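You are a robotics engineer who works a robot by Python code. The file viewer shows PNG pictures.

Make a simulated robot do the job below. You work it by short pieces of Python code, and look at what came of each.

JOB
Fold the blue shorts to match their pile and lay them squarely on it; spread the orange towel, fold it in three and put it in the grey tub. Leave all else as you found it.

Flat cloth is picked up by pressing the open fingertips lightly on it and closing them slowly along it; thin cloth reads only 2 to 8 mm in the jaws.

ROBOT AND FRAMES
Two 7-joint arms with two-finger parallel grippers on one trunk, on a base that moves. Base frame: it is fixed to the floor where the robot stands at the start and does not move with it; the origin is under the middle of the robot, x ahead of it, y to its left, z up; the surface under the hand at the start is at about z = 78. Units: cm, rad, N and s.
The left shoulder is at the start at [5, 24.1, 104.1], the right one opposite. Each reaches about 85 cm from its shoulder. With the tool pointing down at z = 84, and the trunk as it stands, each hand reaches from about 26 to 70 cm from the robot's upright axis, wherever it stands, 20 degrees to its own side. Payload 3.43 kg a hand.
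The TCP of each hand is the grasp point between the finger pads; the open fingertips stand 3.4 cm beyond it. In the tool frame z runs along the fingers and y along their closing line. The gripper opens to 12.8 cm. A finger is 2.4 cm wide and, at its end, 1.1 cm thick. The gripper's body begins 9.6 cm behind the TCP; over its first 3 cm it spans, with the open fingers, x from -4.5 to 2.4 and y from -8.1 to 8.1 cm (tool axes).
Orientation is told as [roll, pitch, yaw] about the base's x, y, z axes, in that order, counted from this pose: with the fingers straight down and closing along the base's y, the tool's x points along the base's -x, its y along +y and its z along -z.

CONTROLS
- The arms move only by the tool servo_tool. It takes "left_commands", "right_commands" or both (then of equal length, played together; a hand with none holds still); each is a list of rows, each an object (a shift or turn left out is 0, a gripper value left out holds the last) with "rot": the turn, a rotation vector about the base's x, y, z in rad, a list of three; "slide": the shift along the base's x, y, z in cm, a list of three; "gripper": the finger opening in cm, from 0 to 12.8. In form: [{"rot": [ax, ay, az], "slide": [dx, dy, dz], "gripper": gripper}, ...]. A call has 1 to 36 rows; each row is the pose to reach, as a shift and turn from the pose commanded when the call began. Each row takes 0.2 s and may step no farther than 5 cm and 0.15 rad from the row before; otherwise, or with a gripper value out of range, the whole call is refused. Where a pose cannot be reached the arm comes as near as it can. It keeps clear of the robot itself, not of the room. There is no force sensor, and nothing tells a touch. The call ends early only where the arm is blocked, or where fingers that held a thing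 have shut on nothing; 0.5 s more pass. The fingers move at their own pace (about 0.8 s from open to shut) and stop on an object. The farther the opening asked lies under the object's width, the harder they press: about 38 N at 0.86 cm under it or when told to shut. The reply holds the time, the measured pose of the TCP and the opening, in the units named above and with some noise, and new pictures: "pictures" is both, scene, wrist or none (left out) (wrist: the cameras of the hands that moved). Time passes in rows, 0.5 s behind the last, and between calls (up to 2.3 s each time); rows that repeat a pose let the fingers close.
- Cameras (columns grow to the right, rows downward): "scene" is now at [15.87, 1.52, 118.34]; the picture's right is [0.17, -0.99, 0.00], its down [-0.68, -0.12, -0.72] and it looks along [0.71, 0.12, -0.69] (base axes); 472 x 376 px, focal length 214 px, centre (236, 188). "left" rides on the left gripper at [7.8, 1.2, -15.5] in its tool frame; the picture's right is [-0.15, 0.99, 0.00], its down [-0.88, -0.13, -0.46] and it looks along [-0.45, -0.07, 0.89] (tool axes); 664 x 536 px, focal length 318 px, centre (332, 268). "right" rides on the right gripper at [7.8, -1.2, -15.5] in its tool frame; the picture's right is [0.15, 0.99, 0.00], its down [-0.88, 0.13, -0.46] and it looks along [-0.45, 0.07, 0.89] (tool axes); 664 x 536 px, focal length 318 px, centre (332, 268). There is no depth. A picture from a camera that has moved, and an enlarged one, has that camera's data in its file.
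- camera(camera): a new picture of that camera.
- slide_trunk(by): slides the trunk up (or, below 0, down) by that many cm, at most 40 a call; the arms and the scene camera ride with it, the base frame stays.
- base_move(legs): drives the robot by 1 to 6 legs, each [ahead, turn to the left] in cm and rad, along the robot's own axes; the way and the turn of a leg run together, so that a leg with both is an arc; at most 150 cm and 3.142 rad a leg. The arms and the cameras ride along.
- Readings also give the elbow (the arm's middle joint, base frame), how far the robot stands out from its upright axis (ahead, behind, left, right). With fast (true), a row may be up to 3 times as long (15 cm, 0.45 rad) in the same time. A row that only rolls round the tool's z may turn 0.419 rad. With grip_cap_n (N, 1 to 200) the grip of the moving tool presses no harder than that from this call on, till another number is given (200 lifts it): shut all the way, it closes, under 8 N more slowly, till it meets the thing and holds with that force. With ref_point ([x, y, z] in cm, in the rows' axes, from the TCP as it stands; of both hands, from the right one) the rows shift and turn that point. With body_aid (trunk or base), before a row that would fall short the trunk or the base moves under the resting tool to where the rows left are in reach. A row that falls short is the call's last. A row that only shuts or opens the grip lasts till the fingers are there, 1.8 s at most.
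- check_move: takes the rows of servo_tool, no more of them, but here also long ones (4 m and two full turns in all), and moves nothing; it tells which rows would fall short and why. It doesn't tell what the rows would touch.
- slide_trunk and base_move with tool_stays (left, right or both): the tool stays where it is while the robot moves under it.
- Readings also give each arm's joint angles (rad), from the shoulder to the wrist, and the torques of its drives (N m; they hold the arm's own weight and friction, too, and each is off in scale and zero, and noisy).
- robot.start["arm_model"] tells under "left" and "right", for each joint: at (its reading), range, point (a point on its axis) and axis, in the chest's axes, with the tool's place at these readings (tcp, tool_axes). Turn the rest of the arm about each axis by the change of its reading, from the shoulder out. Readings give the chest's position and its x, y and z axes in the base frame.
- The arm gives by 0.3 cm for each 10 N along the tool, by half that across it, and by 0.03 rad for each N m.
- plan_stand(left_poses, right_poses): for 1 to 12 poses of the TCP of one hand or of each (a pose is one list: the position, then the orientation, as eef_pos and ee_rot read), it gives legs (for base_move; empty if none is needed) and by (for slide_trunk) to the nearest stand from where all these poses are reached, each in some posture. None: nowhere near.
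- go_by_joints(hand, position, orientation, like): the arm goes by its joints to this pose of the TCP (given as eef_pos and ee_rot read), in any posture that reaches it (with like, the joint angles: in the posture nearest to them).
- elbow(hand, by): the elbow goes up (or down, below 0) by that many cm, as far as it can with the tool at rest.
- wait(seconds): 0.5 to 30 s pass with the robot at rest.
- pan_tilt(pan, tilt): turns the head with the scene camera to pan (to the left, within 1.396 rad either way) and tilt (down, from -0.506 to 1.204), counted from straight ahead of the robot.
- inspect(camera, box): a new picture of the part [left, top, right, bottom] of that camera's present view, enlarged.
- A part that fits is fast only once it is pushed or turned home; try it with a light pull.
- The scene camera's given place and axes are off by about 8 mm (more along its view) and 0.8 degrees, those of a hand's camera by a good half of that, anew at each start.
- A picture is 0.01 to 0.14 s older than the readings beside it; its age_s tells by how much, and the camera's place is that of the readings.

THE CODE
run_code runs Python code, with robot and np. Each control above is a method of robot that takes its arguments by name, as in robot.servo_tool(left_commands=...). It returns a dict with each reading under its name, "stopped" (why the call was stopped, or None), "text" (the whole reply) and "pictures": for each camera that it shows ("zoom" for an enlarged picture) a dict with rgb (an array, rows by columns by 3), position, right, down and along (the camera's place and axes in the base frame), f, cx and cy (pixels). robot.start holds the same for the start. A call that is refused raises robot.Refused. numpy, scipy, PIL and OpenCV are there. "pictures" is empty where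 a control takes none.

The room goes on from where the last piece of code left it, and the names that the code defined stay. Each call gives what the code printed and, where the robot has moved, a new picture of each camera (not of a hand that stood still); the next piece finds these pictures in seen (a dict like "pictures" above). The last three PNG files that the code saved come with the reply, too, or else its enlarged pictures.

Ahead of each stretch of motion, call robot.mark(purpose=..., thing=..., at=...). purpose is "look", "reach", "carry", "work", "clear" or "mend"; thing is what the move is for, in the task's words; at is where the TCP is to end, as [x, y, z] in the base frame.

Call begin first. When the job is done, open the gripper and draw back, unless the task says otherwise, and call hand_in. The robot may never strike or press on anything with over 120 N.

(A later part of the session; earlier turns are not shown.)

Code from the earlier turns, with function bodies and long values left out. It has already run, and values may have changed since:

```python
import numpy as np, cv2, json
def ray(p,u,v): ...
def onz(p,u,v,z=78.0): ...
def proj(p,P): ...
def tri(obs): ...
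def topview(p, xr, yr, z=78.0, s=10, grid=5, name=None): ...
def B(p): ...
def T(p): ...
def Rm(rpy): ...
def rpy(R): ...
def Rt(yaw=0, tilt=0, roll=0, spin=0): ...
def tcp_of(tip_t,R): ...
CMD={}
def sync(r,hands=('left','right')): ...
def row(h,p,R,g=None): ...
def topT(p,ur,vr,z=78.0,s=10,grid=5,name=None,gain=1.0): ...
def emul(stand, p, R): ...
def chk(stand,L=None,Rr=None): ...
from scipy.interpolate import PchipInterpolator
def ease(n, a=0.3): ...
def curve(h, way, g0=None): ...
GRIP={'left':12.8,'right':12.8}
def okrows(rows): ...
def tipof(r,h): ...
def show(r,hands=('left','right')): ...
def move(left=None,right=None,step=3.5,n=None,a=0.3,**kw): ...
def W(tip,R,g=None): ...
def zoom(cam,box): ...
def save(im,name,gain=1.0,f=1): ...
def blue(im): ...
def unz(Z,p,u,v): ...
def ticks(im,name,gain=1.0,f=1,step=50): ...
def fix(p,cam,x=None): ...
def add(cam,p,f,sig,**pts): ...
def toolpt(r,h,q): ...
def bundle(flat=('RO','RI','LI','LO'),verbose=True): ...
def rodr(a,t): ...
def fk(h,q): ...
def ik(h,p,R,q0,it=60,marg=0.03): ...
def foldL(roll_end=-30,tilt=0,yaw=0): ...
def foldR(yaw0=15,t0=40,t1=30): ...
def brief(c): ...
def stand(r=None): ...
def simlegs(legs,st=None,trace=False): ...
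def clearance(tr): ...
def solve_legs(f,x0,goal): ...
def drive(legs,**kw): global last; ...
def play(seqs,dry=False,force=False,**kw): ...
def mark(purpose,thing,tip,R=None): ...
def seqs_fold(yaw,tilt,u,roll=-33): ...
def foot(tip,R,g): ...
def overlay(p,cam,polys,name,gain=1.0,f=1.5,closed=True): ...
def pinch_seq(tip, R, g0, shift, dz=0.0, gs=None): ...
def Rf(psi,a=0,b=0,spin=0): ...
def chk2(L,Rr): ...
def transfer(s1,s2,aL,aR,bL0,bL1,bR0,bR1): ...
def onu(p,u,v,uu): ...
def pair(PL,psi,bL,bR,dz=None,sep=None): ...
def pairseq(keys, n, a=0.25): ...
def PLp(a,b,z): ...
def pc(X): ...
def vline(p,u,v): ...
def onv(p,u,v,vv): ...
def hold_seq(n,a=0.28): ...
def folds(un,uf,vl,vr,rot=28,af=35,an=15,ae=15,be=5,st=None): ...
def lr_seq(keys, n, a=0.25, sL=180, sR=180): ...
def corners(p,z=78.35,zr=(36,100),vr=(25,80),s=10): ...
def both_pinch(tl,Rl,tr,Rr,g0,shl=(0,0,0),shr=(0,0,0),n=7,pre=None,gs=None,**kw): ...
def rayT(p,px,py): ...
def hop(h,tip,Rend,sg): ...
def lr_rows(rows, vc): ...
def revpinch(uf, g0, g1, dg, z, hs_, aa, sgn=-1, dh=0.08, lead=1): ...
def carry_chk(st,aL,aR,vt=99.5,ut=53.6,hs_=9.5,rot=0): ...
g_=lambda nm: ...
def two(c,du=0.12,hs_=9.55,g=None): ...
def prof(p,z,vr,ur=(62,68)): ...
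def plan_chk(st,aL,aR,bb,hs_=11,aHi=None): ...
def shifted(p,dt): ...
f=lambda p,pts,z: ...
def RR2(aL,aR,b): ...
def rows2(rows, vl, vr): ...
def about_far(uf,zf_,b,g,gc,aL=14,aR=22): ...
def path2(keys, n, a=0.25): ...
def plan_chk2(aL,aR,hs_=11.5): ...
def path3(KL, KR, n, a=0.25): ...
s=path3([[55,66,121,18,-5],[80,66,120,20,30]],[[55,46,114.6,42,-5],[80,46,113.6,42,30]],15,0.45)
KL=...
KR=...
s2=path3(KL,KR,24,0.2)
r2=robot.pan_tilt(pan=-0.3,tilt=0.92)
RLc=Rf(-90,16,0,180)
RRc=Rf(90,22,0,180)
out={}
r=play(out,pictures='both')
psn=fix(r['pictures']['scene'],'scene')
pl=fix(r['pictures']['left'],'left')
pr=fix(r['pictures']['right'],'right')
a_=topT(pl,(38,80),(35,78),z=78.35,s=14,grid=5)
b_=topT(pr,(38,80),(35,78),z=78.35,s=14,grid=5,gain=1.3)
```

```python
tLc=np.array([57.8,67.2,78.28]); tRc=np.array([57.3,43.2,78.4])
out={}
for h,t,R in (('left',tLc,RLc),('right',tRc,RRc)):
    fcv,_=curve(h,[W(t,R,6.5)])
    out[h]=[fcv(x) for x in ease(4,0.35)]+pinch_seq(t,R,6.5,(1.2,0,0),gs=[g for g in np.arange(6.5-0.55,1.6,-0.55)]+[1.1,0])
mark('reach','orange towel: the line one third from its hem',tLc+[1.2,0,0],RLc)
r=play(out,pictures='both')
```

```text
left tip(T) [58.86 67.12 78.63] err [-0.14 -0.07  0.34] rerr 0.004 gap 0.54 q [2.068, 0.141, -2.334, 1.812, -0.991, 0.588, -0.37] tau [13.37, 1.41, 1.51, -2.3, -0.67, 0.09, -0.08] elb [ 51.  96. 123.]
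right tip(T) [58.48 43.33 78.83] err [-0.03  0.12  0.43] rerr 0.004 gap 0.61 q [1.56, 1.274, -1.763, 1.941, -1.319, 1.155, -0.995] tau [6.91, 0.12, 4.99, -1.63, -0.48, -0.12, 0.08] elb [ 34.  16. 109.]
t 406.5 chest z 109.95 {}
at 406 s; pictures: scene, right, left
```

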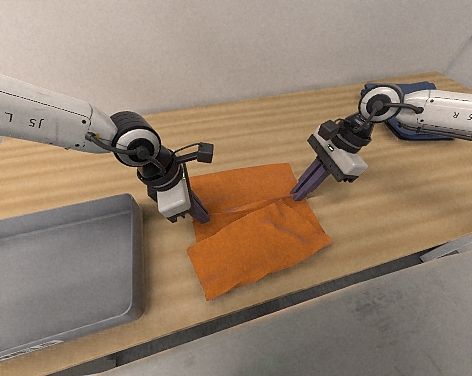

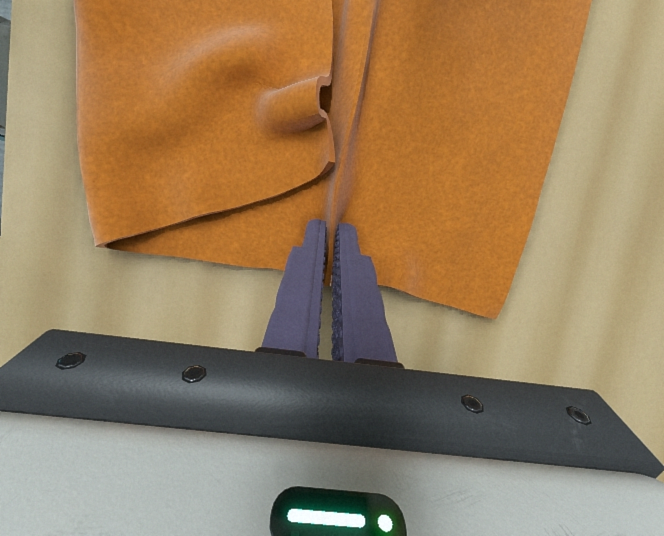

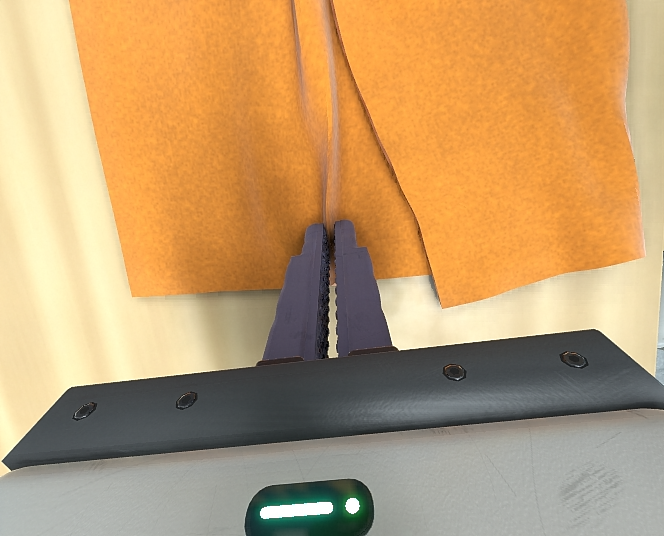

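```python
pl=fix(r['pictures']['left'],'left'); pr=fix(r['pictures']['right'],'right')
print('hem now',f(pl,((133,296),(100,150),(70,5)),78.35),f(pr,((497,318),(548,150),(590,5)),78.35))
KL=[[59,67.2,78.3,16,0],[58.3,67.2,88,16,0],[56.5,67.3,102,16,0],[56,68,116.5,16,3]]
KR=[[58.5,43.2,78.4,22,0],[57.9,43.3,88,22,0],[56.3,43.5,102,22,0],[56,44.2,116.5,22,3]]
s=path3(KL,KR,18,0.3)
mark('carry','orange towel to the grey tub',[56,68,116.5],RLc)
r=play(s,pictures='wrist')
r2=robot.pan_tilt(pan=0.2,tilt=0.68)
save(zoom('scene',(200,60,472,345)),'a.png',1.4,f=2)
```

```text
hem now [[72.7, 69.1], [72.3, 59.7], [71.9, 51.8]] [[70.4, 39.8], [71.7, 51.0], [72.6, 60.0]]
left tip(T) [ 55.98  67.97 116.49] err [-0.02 -0.04 -0.  ] rerr 0.005 gap 0.5 q [2.594, 0.283, -1.89, 1.429, -0.529, 1.482, -0.504] tau [12.49, 1.39, 3.18, -5.69, 0.17, -0.27, -0.08] elb [ 40. 100. 135.]
right tip(T) [ 55.98  44.21 116.53] err [-0.01  0.02  0.03] rerr 0.004 gap 0.47 q [2.251, 1.014, -1.421, 1.574, -0.859, 1.957, -0.686] tau [10.35, -4.41, 6.87, -3.31, 0.25, -0.51, 0.04] elb [ 37.  20. 122.]
t 410.4 chest z 109.99 {}
at 412 s; pictures: scene, right, left, a.png
```

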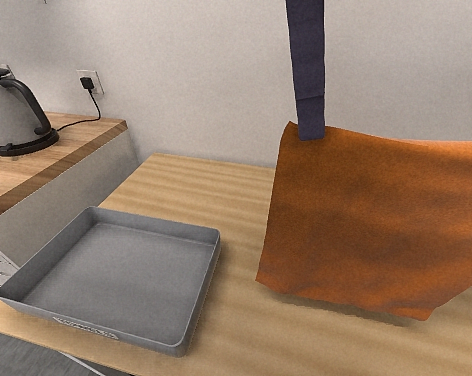

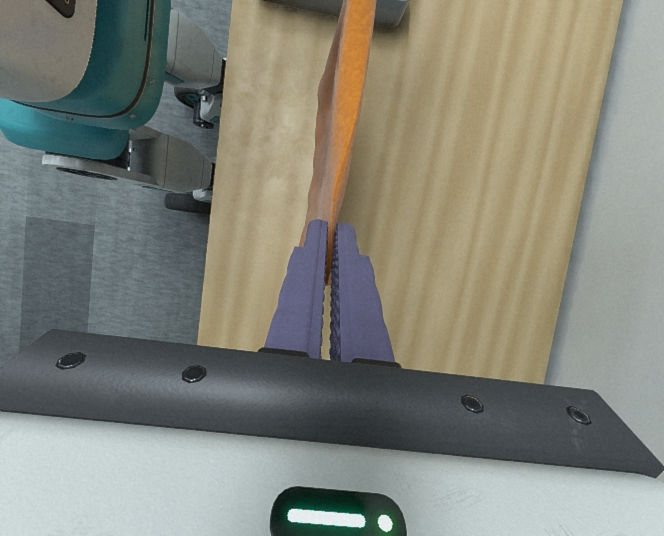

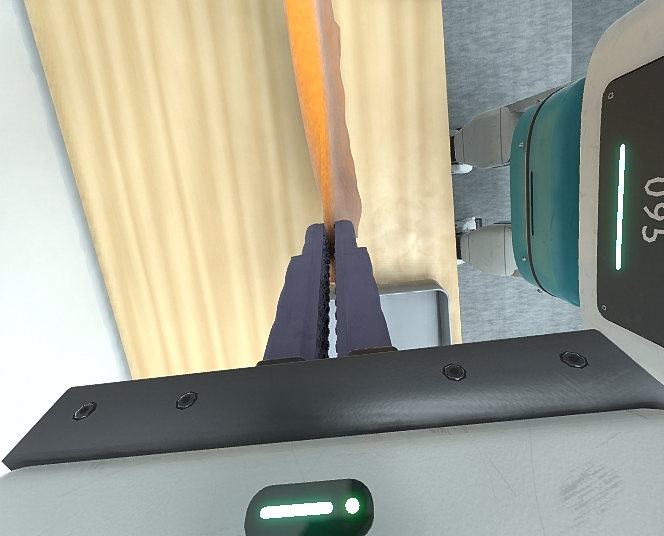

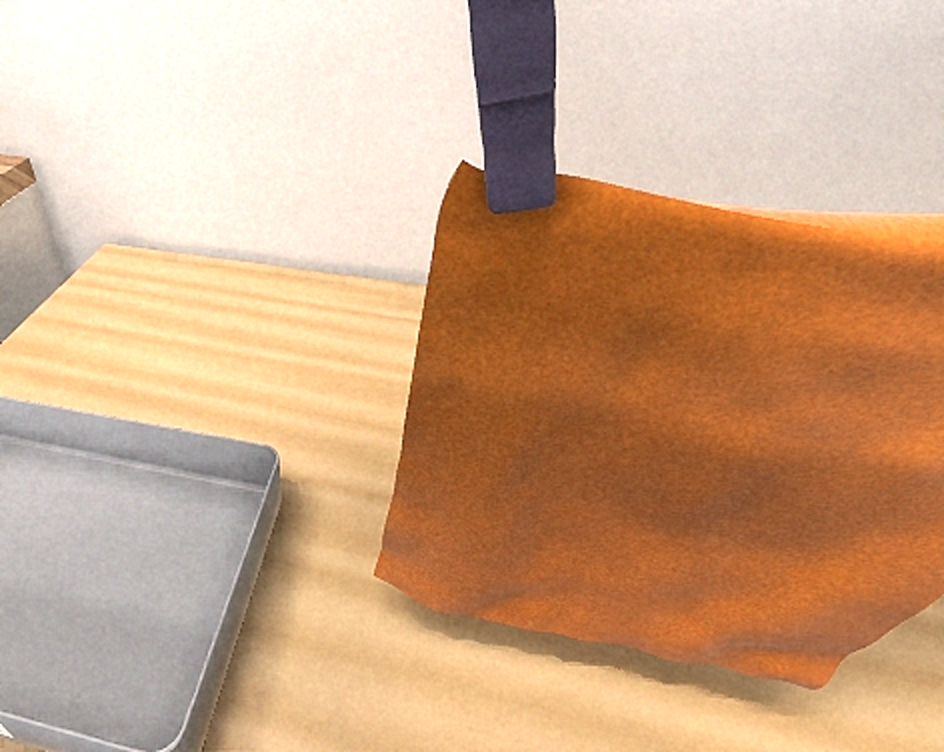

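```python
zs=fix(zoom('scene',(200,60,472,345)),'scene')
for nm,(x,y) in dict(Ltop=(463,160),Lbot=(375,575),hem=(600,640),Rbot=(825,687)).items():
    print(nm,[np.round(onu(zs,x/2,y/2,uu),1).tolist() for uu in (54,55,56)])
vl,vr=112.2,88.4
def KK(rows):
    return [[u,vl+dv,z,aL,b] for u,dv,z,aL,aR,b in rows],[[u,vr+dv,z,aR,b] for u,dv,z,aL,aR,b in rows]
def chkrows(rows):
    KL,KR=KK(rows)
    return brief(chk2([(None,q[:3],Rf(-90,q[3],q[4],180)) for q in KL],[(None,q[:3],Rf(90,q[3],-q[4],180)) for q in KR]))
for aL,aR,bh in ((16,22,3),(16,22,12),(16,22,20),(20,26,15),(22,30,20)):
    print(aL,aR,bh,chkrows([(57,-30,118.5,aL,aR,bh),(59,-12,118.5,aL,aR,bh),(61,0,118,aL,aR,bh),(63.5,0,111,aL,aR,bh),(61,0,107,aL,aR,bh),(55,0,101.5,16,22,bh),(47.5,0,94.5,16,22,bh/2),(53,0,87,16,22,-12),(59,0,81,16,22,-25)]))
```

```text
Ltop [[54.0, 70.6, 117.9], [55.0, 70.6, 117.6], [56.0, 70.6, 117.2]]
Lbot [[54.0, 71.6, 88.2], [55.0, 71.6, 86.4], [56.0, 71.6, 84.5]]
hem [[54.0, 56.1, 86.0], [55.0, 55.3, 84.0], [56.0, 54.6, 82.1]]
Rbot [[54.0, 42.5, 86.2], [55.0, 41.1, 84.3], [56.0, 39.7, 82.4]]
16 22 3 R:row 3|row 3: the arm would meet the robot's body|1.0
16 22 12 OK
16 22 20 OK
20 26 15 OK
22 30 20 OK
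at 415 s; pictures: scene, 715_zoom.png
```

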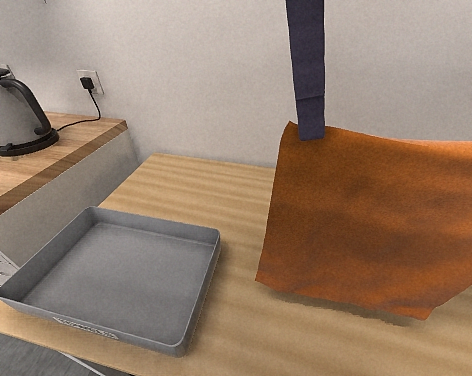

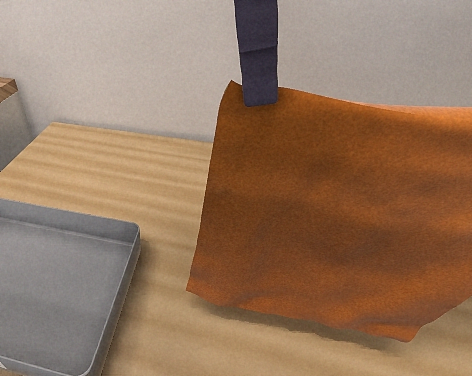

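```python
vl,vr=112.0,88.3
def KK(rows,dzr=0.6):
    return [[u,vl+dv,z,aL,b] for u,dv,z,aL,aR,b in rows],[[u,vr+dv,z+dzr,aR,b] for u,dv,z,aL,aR,b in rows]
print(chkrows([(57,-30,118.5,16,22,10),(61,0,118,16,22,12),(62.5,0,110,16,22,12),(55,0,102,16,22,10),(45.5,0,95.5,16,22,5),(45.5,0,93,16,22,3),(53,0,87,16,22,-12),(59,0,81,16,22,-25)]))
KL,KR=KK([(57,-38,118.6,16,22,6),(59,-20,119,16,22,10),(60.5,-4,118.8,16,22,12),(61,0,117,16,22,12),(62.3,0,110.3,16,22,12)])
KL=[[56,68,116.5,16,3]]+KL; KR=[[56,44.2,116.5,22,3]]+KR
s=path3(KL,KR,28,0.3)
mark('carry','orange towel to the grey tub',[62.3,vl,110.3],Rf(-90,16,12,180))
r=play(s,pictures='both')
save(zoom('scene',(0,60,300,340)),'a.png',1.4,f=2)
```

```text
OK
left tip(T) [ 62.35 111.99 110.27] err [ 0.06 -0.02 -0.03] rerr 0.007 gap 0.5 q [2.608, 1.176, -2.114, 1.37, -1.045, 1.813, -1.356] tau [9.92, -6.77, 5.48, -1.69, 0.36, -0.33, -0.09] elb [ 31. 121. 121.]
right tip(T) [ 62.28  88.3  110.86] err [-0.02  0.   -0.04] rerr 0.004 gap 0.47 q [2.19, -0.101, -1.532, 1.138, -1.084, 1.367, -0.297] tau [13.92, 3.86, 6.04, -4.58, -0.15, -0.69, 0.03] elb [ 48.  50. 128.]
t 420.7 chest z 109.89 {}
at 421 s; pictures: scene, right, left, a.png
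```

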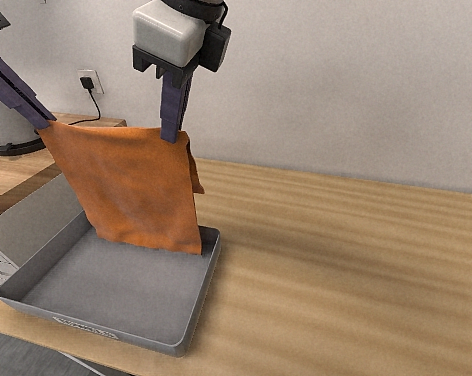

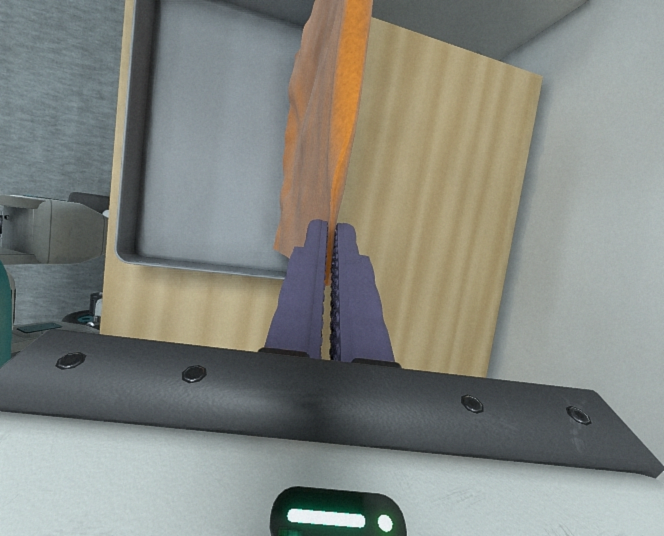

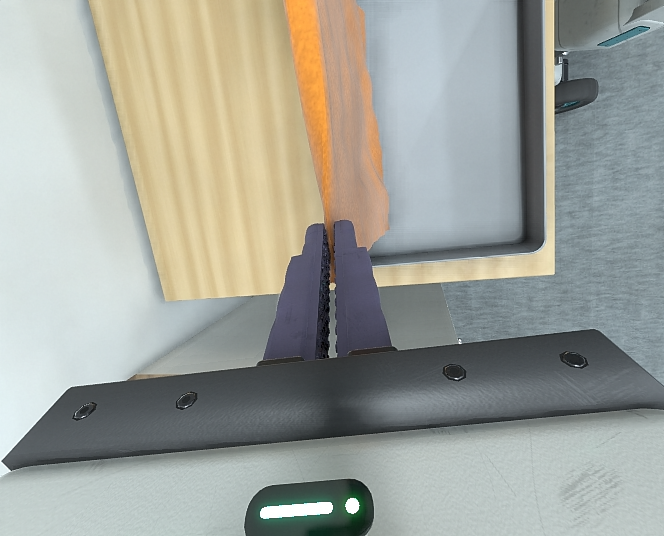

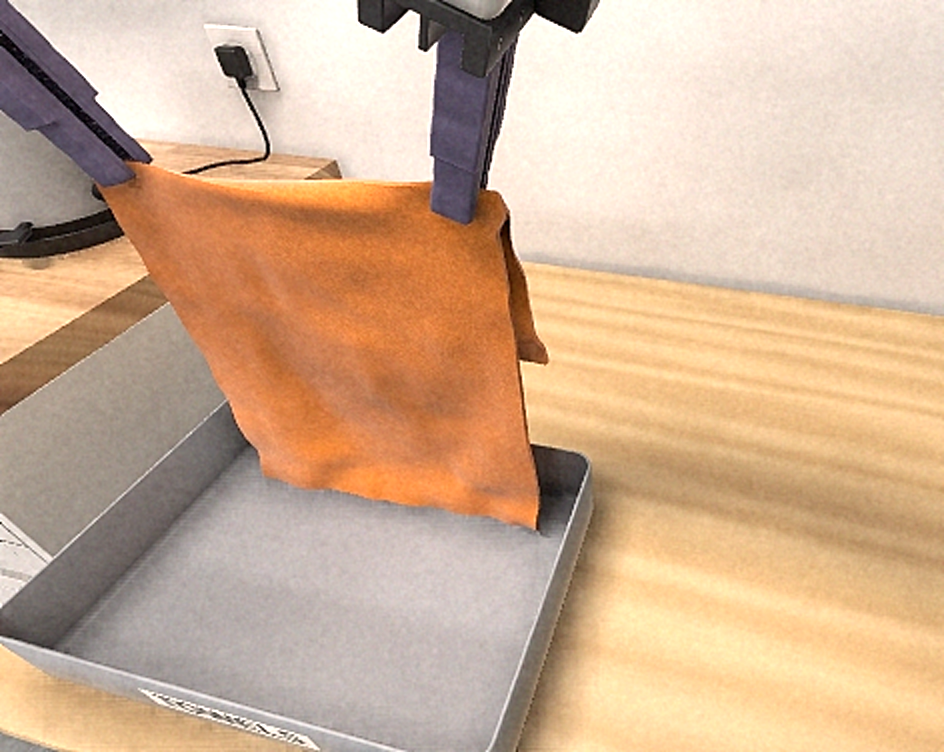

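```python
zs=fix(zoom('scene',(0,60,300,340)),'scene')
pl=fix(robot.camera(camera='left')['pictures']['left'],'left'); pr=fix(robot.camera(camera='right')['pictures']['right'],'right')
X,e=tri([(zs,269,266),(pr,274,247)]); print('R corner',np.round(T(X),1),e)
for zz in (79,80,81):
    print(zz,'scene',f(zs,((131.5,238),(175,245),(215,254),(269,266)),zz),'L',f(pl,((370,250),(388,225),(383,160),(375,90),(365,10)),zz),'R',f(pr,((274,247),(281,215),(285,150),(290,80)),zz))
print('short R',[np.round(onv(zs,274,181,vv),1).tolist() for vv in (85,85.7,86.5)])
save(zoom('scene',(80,200,230,280)),'a.png',1.4,f=2); save(zoom('left',(300,0,460,300)),'b.png',1.0,f=1.2); save(zoom('right',(230,0,390,300)),'c.png',1.4,f=1.2)
```

```text
R corner [61.7 86.1 77.9] [array([ 0.8, -0.3]), array([-0.4, -0.8])]
79 scene [[60.9, 114.6], [61.3, 105.2], [61.2, 96.7], [61.0, 85.9]] L [[64.6, 117.9], [61.3, 114.2], [61.0, 104.5], [61.1, 94.8], [61.3, 84.5]] R [[61.7, 86.0], [62.2, 91.2], [61.6, 101.0], [61.1, 111.3]]
80 scene [[60.3, 113.7], [60.7, 104.5], [60.6, 96.2], [60.4, 85.6]] L [[64.4, 117.7], [61.2, 114.1], [60.9, 104.6], [61.0, 95.1], [61.2, 85.0]] R [[61.7, 86.1], [62.1, 91.1], [61.5, 100.8], [61.0, 110.8]]
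81 scene [[59.7, 112.7], [60.1, 103.8], [60.0, 95.6], [59.8, 85.3]] L [[64.3, 117.5], [61.2, 114.1], [60.9, 104.7], [60.9, 95.4], [61.1, 85.5]] R [[61.6, 86.1], [62.0, 91.0], [61.4, 100.6], [60.9, 110.4]]
short R [[65.4, 85.0, 96.0], [67.1, 85.7, 94.5], [69.0, 86.5, 92.7]]
at 422 s; pictures: a.png, b.png, c.png
```

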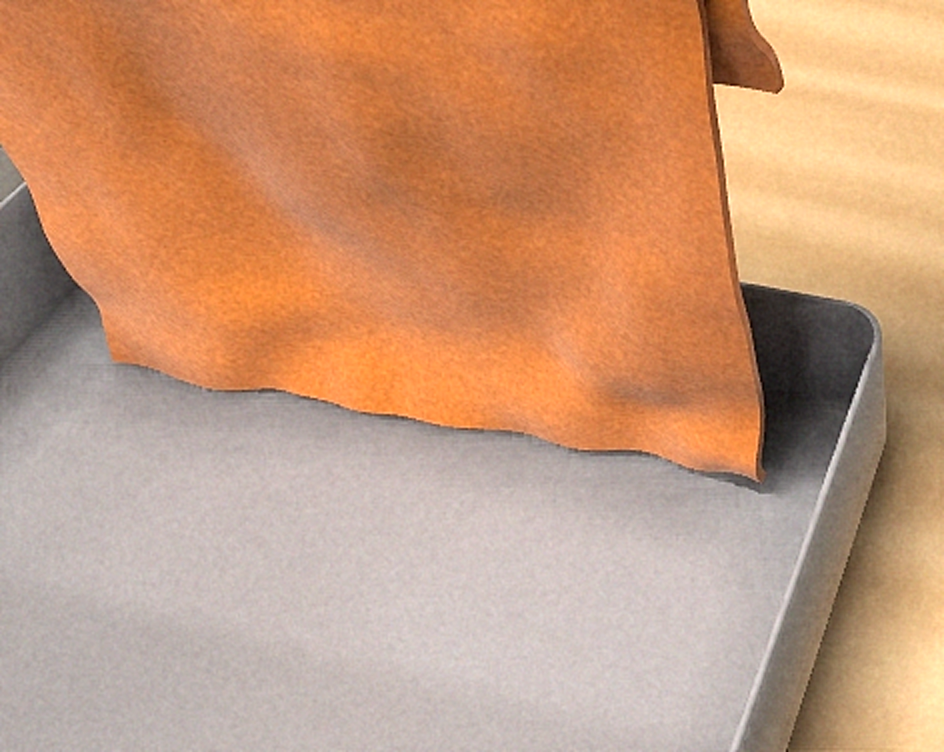

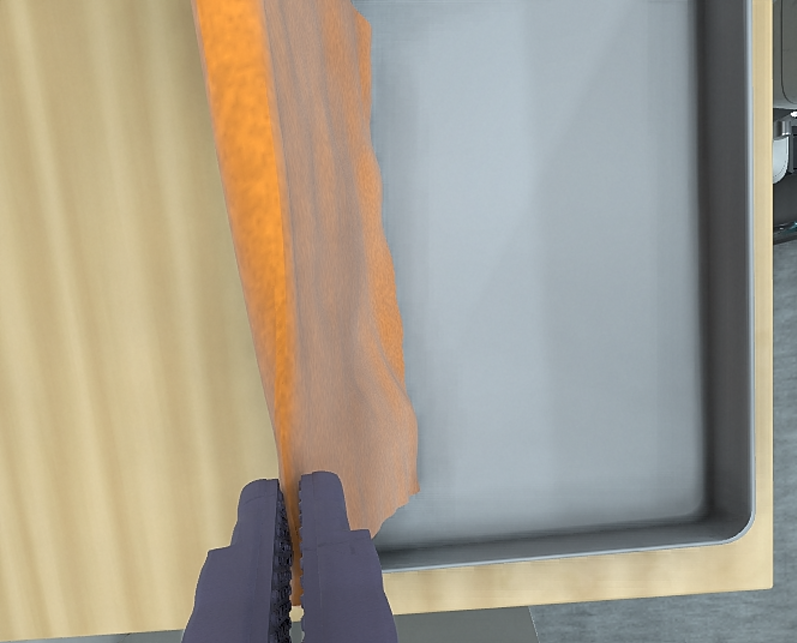

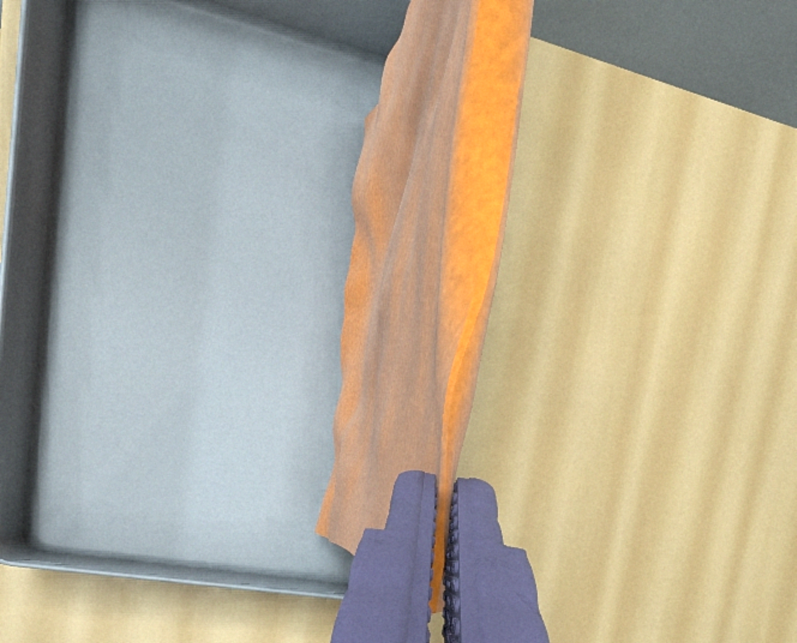

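```python
KL,KR=KK([(62.3,0,110.3,16,22,12),(63.2,0,111.8,16,22,13),(64.7,0,112.0,16,22,14)],dzr=0.5)
KR[0][2]=110.9
sA=path3(KL,KR,5,0.35)
KL,KR=KK([(64.7,0,112.0,16,22,14),(63,0,110.9,16,22,13),(60.5,0,109.9,16,22,12),(57,0,107.7,16,22,11),(52,0,102.9,16,22,8),(47.5,0,98.2,16,22,5)],dzr=0.5)
sB=path3(KL,KR,17,0.22)
s={h:sA[h]+[sA[h][-1]]+sB[h] for h in sA}
mark('work','orange towel: lay the first third on the floor of the tub',[47.5,vl,98.2],Rf(-90,16,5,180))
r=play(s,pictures='both')
save(zoom('scene',(0,150,260,376)),'a.png',1.4,f=2)
```

```text
left tip(T) [ 47.51 111.98  98.16] err [ 0.01 -0.02 -0.04] rerr 0.002 gap 0.5 q [2.501, 1.756, -1.883, 1.981, -1.19, 2.011, -1.161] tau [4.27, -6.36, 4.63, -0.09, 0.3, -0.28, -0.03] elb [ 21. 124. 106.]
right tip(T) [47.51 88.36 98.66] err [ 0.01  0.06 -0.04] rerr 0.002 gap 0.45 q [2.176, -0.044, -1.613, 1.761, -1.15, 1.045, 0.213] tau [11.43, 3.44, 6.57, -4.94, 0.06, -0.56, 0.08] elb [ 49.  49. 127.]
t 427.2 chest z 109.96 {}
at 428 s; pictures: scene, right, left, a.png
```

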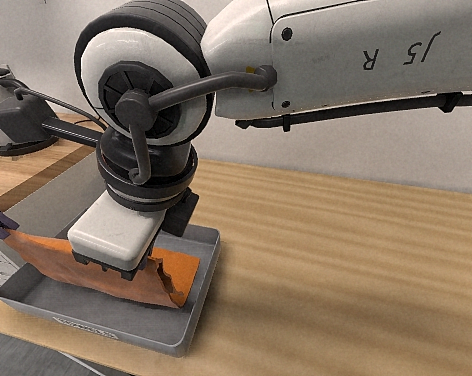

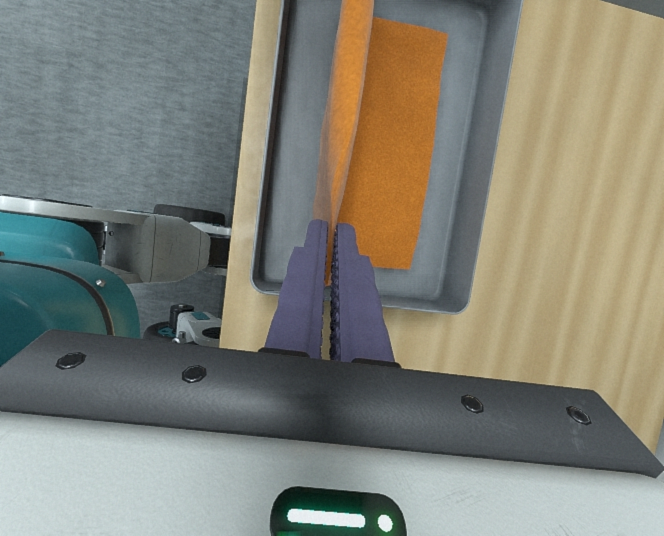

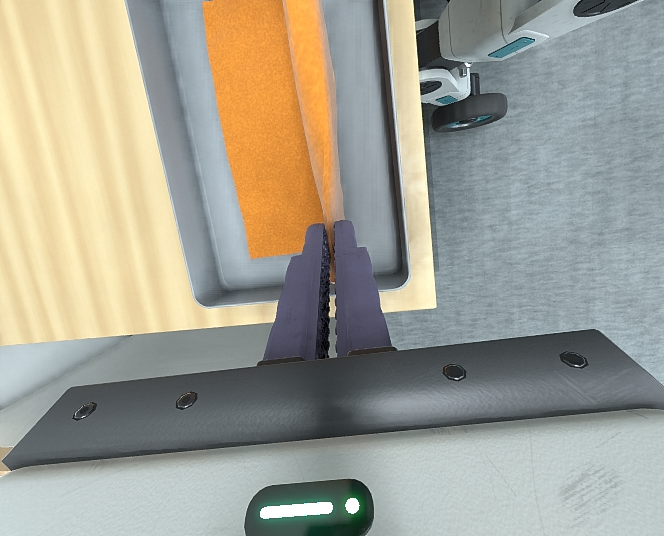

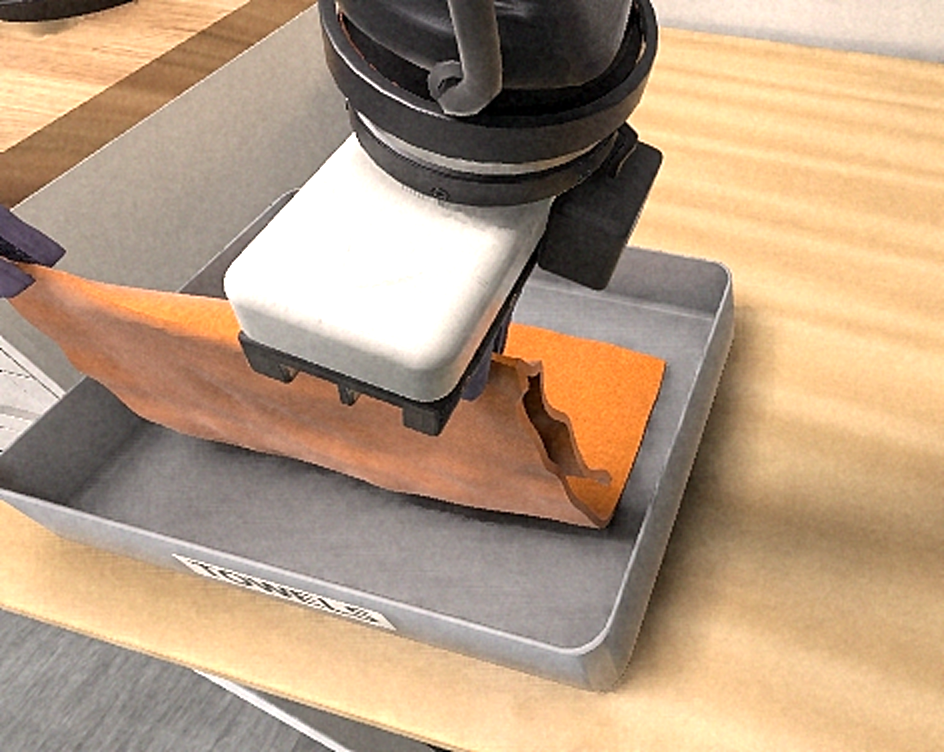

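```python
pl=fix(r['pictures']['left'],'left'); pr=fix(r['pictures']['right'],'right')
print('hem L',f(pl,((249,259),(230,140),(204,2)),78.7),'side',f(pl,((285,256),),78.7),'R',f(pr,((409,269),(428,150),(447,34)),78.7),'side',f(pr,((375,268),(378,17)),78.7))
r2=robot.pan_tilt(pan=0.5,tilt=0.95)
z_=zoom('scene',(190,170,300,290)); save(z_,'a.png',1.5,f=2)
```

```text
hem L [[61.3, 115.2], [60.8, 100.4], [60.8, 85.7]] side [[56.5, 115.3]] R [[61.1, 86.0], [61.1, 101.3], [61.2, 115.2]] side [[56.5, 85.6], [52.4, 115.2]]
at 431 s; pictures: scene, a.png
```

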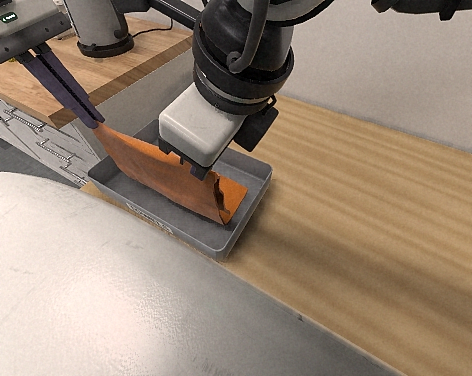

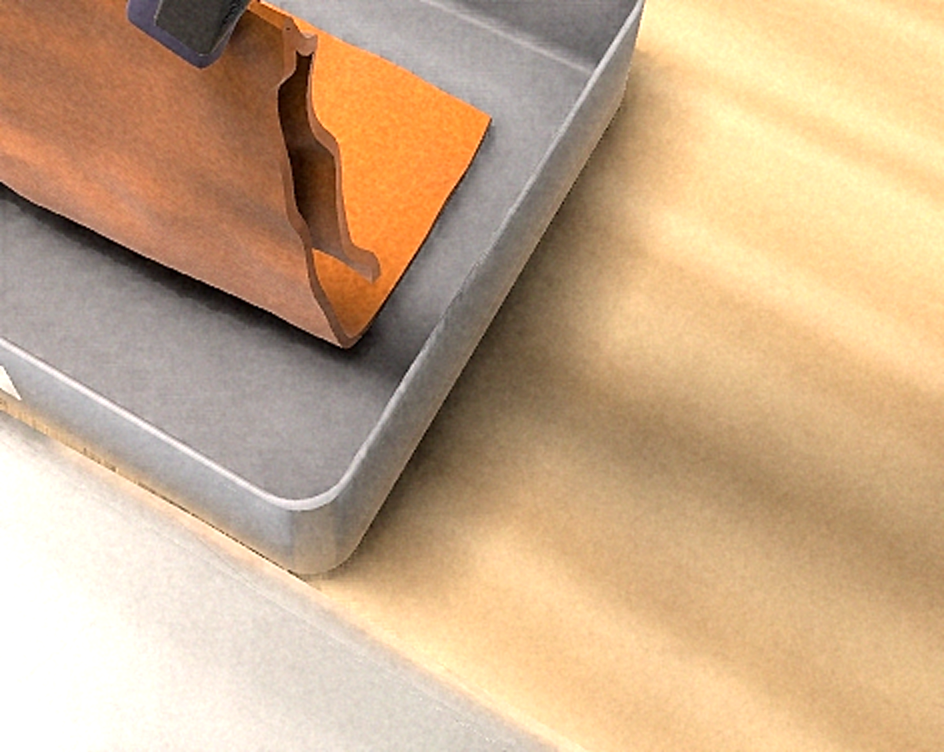

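```python
zf=fix(z_,'scene')
for nm,(x,y) in dict(hem=(491,118),foot=(370,325),knee=(345,345),l1=(315,290),l2=(290,190),l3=(283,90),top=(305,35),s1=(335,150),s2=(345,245),shem=(378,278),shem_in=(315,250)).items():
    print(nm,[np.round(onv(zf,x/2,y/2,vv),1).tolist() for vv in (85.3,85.7,86.1)])
```

```text
hem [[59.4, 85.3, 81.0], [60.4, 85.7, 79.6], [61.3, 86.1, 78.1]]
foot [[50.1, 85.3, 79.2], [50.7, 85.7, 77.7], [51.4, 86.1, 76.3]]
knee [[48.4, 85.3, 80.5], [49.0, 85.7, 79.1], [49.6, 86.1, 77.7]]
l1 [[47.1, 85.3, 86.8], [47.6, 85.7, 85.6], [48.1, 86.1, 84.4]]
l2 [[46.4, 85.3, 93.4], [46.9, 85.7, 92.4], [47.4, 86.1, 91.5]]
l3 [[46.6, 85.3, 97.7], [47.1, 85.7, 96.8], [47.6, 86.1, 96.0]]
top [[47.7, 85.3, 98.6], [48.3, 85.7, 97.8], [48.8, 86.1, 97.0]]
s1 [[48.6, 85.3, 92.5], [49.2, 85.7, 91.5], [49.8, 86.1, 90.5]]
s2 [[48.8, 85.3, 86.9], [49.4, 85.7, 85.7], [50.0, 86.1, 84.5]]
shem [[50.8, 85.3, 81.8], [51.4, 85.7, 80.4], [52.0, 86.1, 79.0]]
shem_in [[47.3, 85.3, 89.0], [47.8, 85.7, 87.9], [48.3, 86.1, 86.7]]
at 431 s; pictures: none, as the robot has not moved
```

```python
KL,KR=KK([(47.5,0,98.2,16,22,5),(45.6,0,96.4,16,22,2),(44.5,0,95.0,16,22,-2),(44.3,0,93.9,16,22,-5)],dzr=0.4)
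KR[0][2]=98.7
s=path3(KL,KR,7,0.35)
mark('work','orange towel: turn for the second third',[44.3,vl,93.9],Rf(-90,16,-5,180))
r=play(s,pictures='both')
z_=zoom('scene',(175,170,285,290)); save(z_,'a.png',1.5,f=2)
```

```text
left tip(T) [ 44.3  111.94  93.96] err [-0.01 -0.06  0.06] rerr 0.004 gap 0.5 q [2.142, 1.777, -1.714, 2.009, -1.176, 1.986, -1.176] tau [4.11, -3.87, 4.78, 0.22, 0.31, -0.06, -0.09] elb [ 20. 124. 107.]
right tip(T) [44.32 88.34 94.37] err [0.01 0.04 0.07] rerr 0.006 gap 0.45 q [2.07, -0.051, -1.662, 1.789, -1.098, 0.974, 0.215] tau [11.45, 2.72, 7.67, -3.79, 0.19, -0.72, 0.14] elb [ 50.  49. 125.]
t 433.4 chest z 109.96 {}
at 434 s; pictures: scene, right, left, a.png
```

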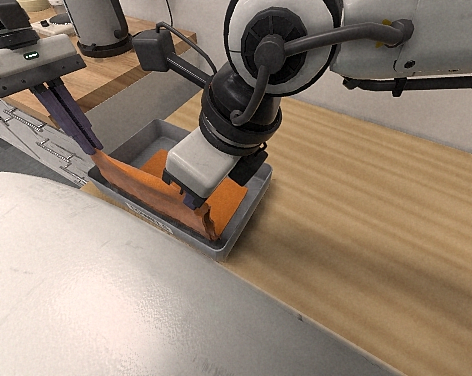

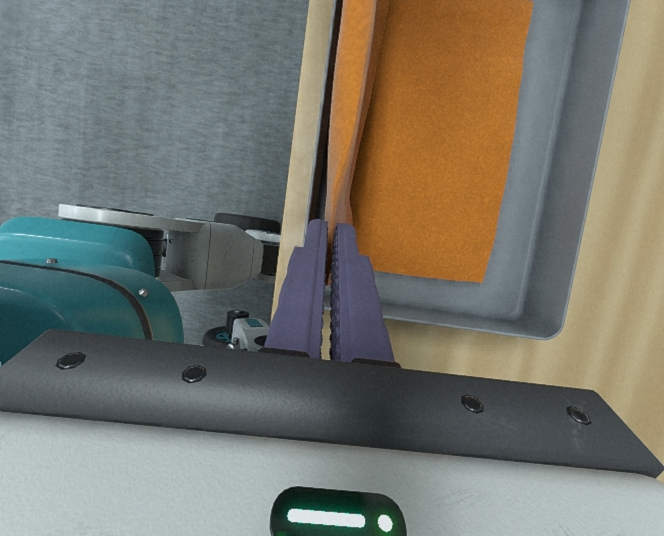

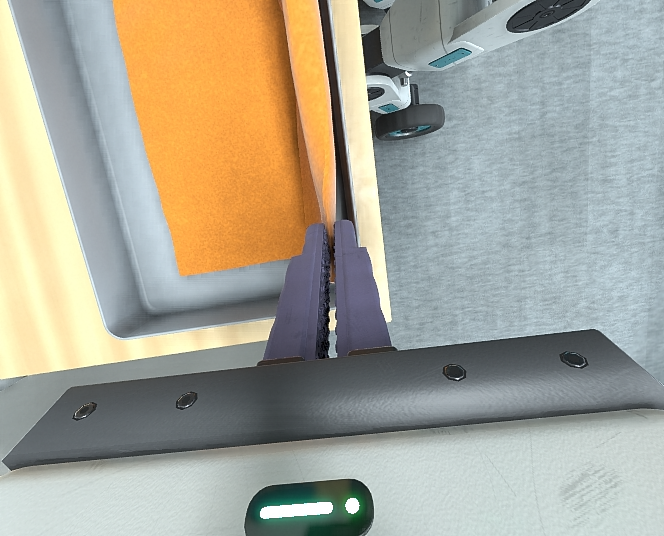

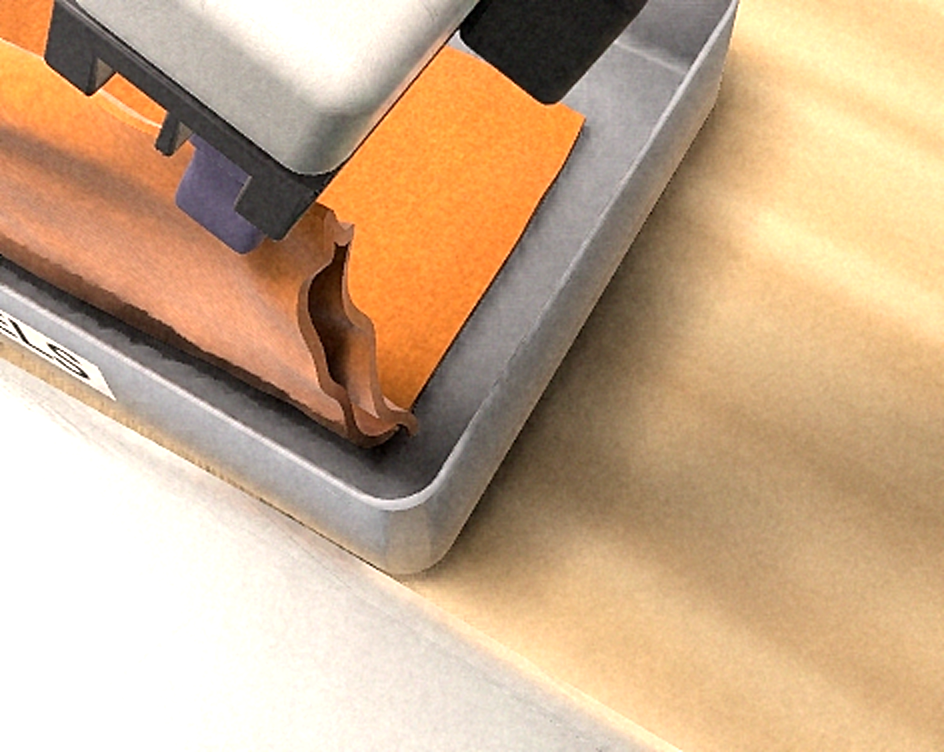

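```python
pl=fix(r['pictures']['left'],'left'); pr=fix(r['pictures']['right'],'right')
print('short hem L',f(pl,((304,228),(300,180),(296,120)),79.5),'R',f(pr,((352,225),(358,170),(372,100),(387,20)),79.5))
print('first hem',f(pl,((181,276),(115,5)),78.7),f(pr,((485,283),(530,5)),78.7))
save(zoom('left',(270,60,360,260)),'b.png',1.0,f=1.3); save(zoom('right',(310,0,410,260)),'c.png',1.5,f=1.3)
save(zoom('scene',(195,215,240,255)),'a.png',1.7,f=1.6)
```

```text
short hem L [[46.6, 111.8], [46.3, 106.8], [45.8, 101.0]] R [[46.0, 90.3], [45.8, 96.1], [46.2, 103.4], [46.6, 111.3]]
first hem [[61.0, 115.1], [61.1, 88.6]] [[61.4, 86.0], [60.9, 114.9]]
at 434 s; pictures: b.png, c.png, a.png
```

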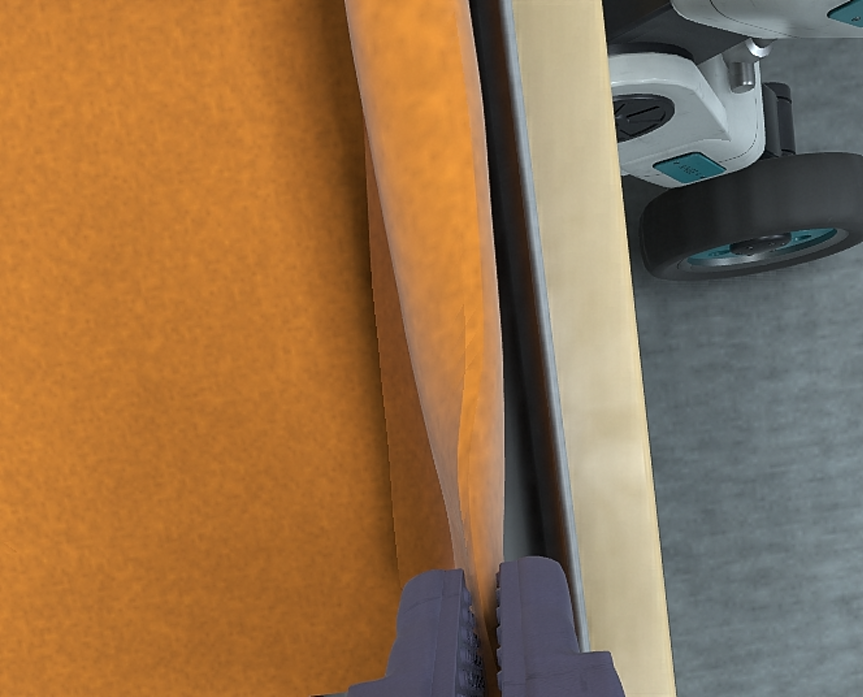

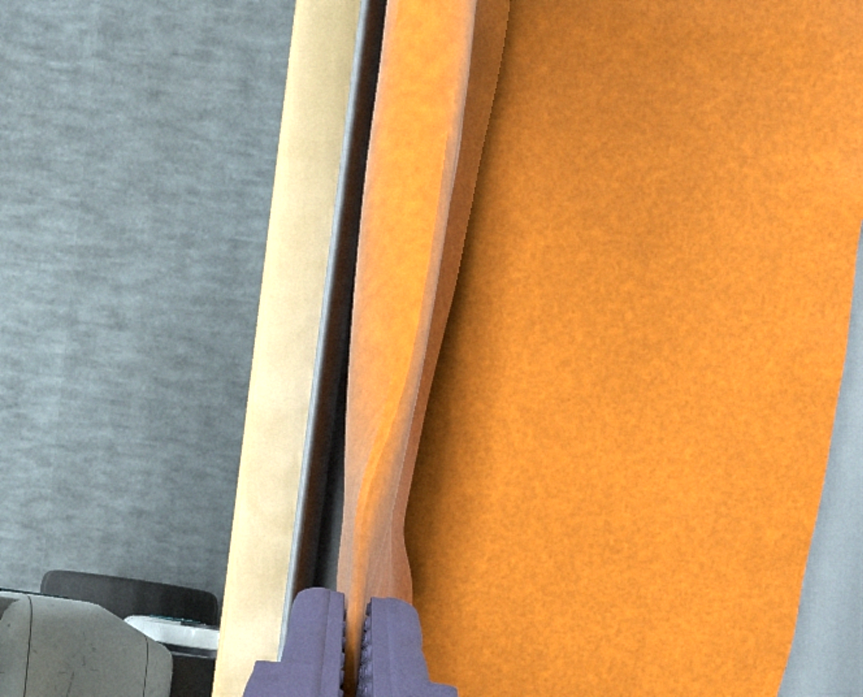

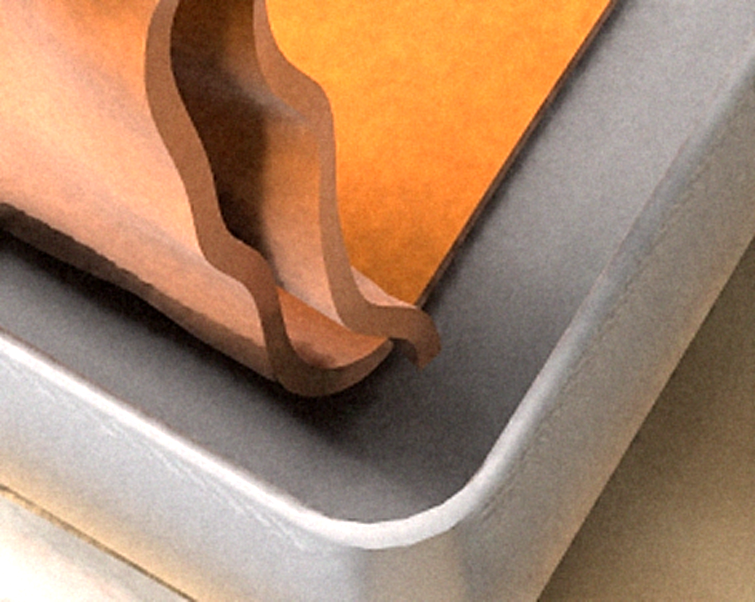

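```python
KL=[[44.3,vl,93.9,16,-5],[44.8,vl,93.5,16,-6],[47,vl,93.05,16,-8],[49.8,vl,91.8,16,-11],[53,vl,89.4,16,-15]]
KR=[[44.3,vr,94.3,22,-5],[44.7,vr,93.1,22,-6],[47,vr,92.55,22,-8],[49.8,vr,91.4,22,-11],[53,vr,89.2,22,-15]]
s=path3(KL,KR,11,0.25)
mark('work','orange towel: lay the other two thirds over the first',[60.6,vl,81.3],Rf(-90,16,-25,180))
r=play(s,pictures='both')
z_=zoom('scene',(190,170,280,260)); save(z_,'a.png',1.6,f=2)
```

```text
left tip(T) [ 52.96 111.96  89.41] err [-0.05 -0.05  0.01] rerr 0.004 gap 0.5 q [1.936, 1.401, -1.848, 1.625, -1.169, 1.829, -1.262] tau [9.55, -2.44, 6.06, 0.24, 0.61, 0.19, -0.09] elb [ 30. 124. 112.]
right tip(T) [52.98 88.33 89.15] err [-0.03  0.04 -0.05] rerr 0.006 gap 0.45 q [1.787, -0.052, -1.712, 1.414, -1.012, 1.119, -0.175] tau [15.29, 1.58, 8.18, -1.56, 0.43, -0.65, 0.21] elb [ 54.  49. 116.]
t 436.5 chest z 109.96 {}
at 437 s; pictures: scene, right, left, a.png
```

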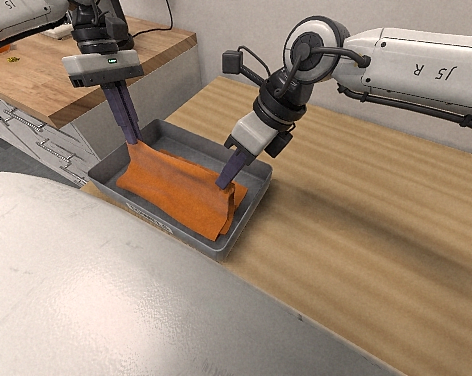

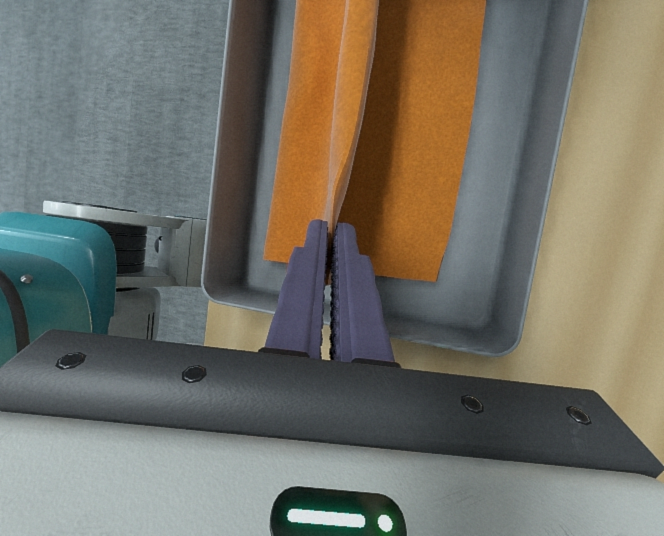

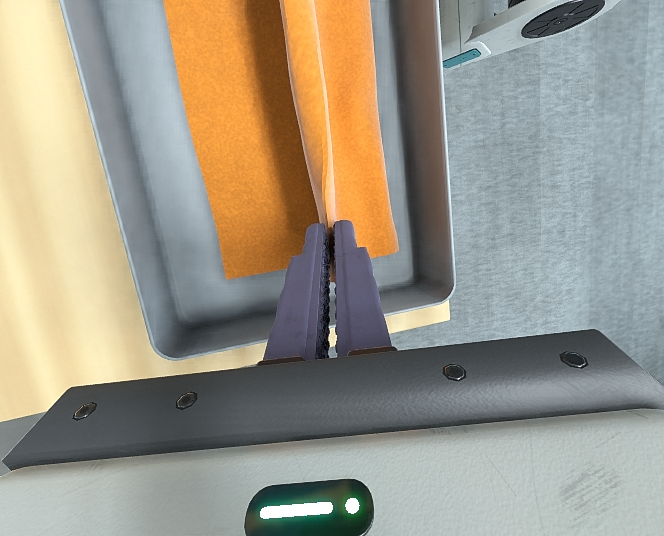

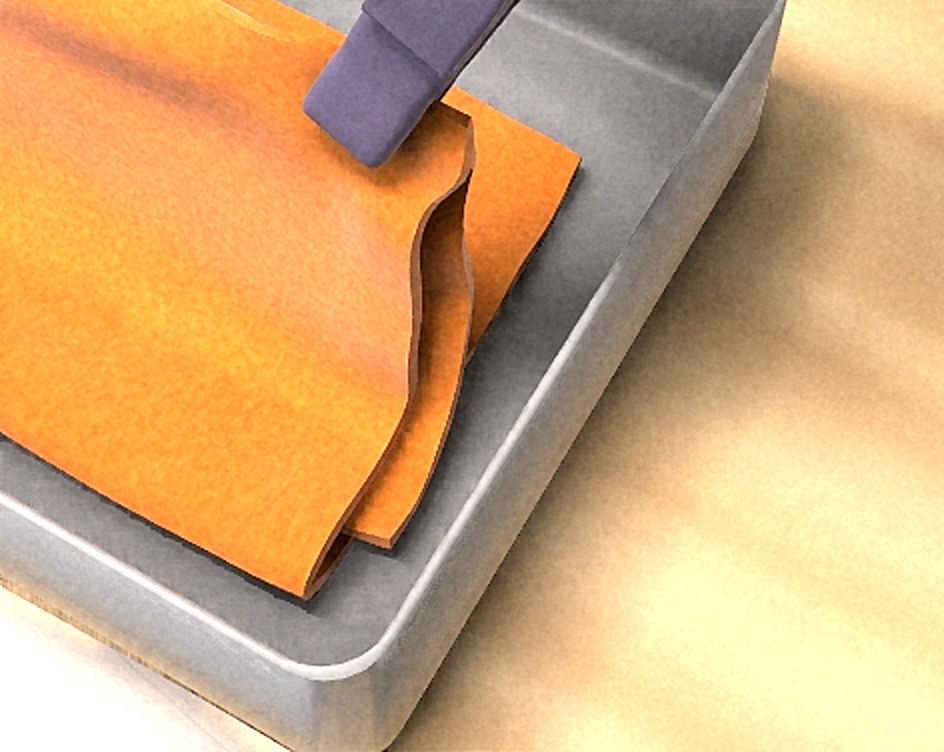

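```python
pl=fix(r['pictures']['left'],'left'); pr=fix(r['pictures']['right'],'right'); zf=fix(z_,'scene')
print('crease A L',f(pl,((398,250),(383,130),(372,5)),79.2),'R',f(pr,((263,260),(279,140),(296,5)),79.2))
print('first hem',f(pl,((226,279),(164,5)),78.7),f(pr,((436,281),(485,5)),78.7))
print('scene: first hem corner',f(zf,((290,80),),78.7),'crease corner',f(zf,((153,298),),79.1),'short corner',f(zf,((195,272),),79.0),'short edge',f(zf,((213,245),(225,215)),79.3))
```

```text
crease A L [[44.3, 115.2], [44.6, 103.7], [44.4, 93.4]] R [[44.5, 85.5], [44.7, 97.1], [44.8, 109.2]]
first hem [[61.1, 115.1], [61.4, 92.8]] [[61.0, 86.1], [61.1, 109.4]]
scene: first hem corner [[60.8, 85.9]] crease corner [[44.7, 85.5]] short corner [[47.0, 84.4]] short edge [[48.7, 84.3], [50.6, 84.6]]
at 437 s; pictures: none, as the robot has not moved
```

```python
KL=[[53,vl,89.4,16,-15],[56,vl,86.5,16,-19],[58.7,vl,83.5,16,-23],[60.3,vl,81.0,16,-25]]
KR=[[53,vr,89.2,22,-15],[56,vr,86.4,22,-19],[58.7,vr,83.5,22,-23],[60.3,vr,81.1,22,-25]]
s=path3(KL,KR,9,0.3)
r=play(s,pictures='both')
z_=zoom('scene',(190,165,285,255)); save(z_,'a.png',1.5,f=2)
pl=fix(r['pictures']['left'],'left'); pr=fix(r['pictures']['right'],'right')
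a_=topT(pl,(38,70),(80,122),z=79.2,s=14,grid=5); b_=topT(pr,(38,70),(80,122),z=79.2,s=14,grid=5,gain=1.3)
save(np.vstack([a_,b_]),'b.png')
```

```text
left tip(T) [ 60.28 111.99  80.98] err [-0.03 -0.   -0.02] rerr 0.003 gap 0.5 q [1.665, 0.983, -1.953, 1.045, -1.072, 1.756, -1.491] tau [16.61, -0.24, 4.73, -0.75, 0.29, 0.48, -0.02] elb [ 42. 118. 111.]
right tip(T) [60.25 88.36 81.09] err [-0.07  0.06  0.  ] rerr 0.007 gap 0.45 q [1.51, -0.229, -1.726, 0.77, -0.939, 1.346, -0.593] tau [17.9, -0.09, 6.13, -0.35, 0.52, -0.2, 0.13] elb [ 53.  54. 108.]
t 438.7 chest z 110.07 {}
at 439 s; pictures: scene, right, left, a.png, b.png
```

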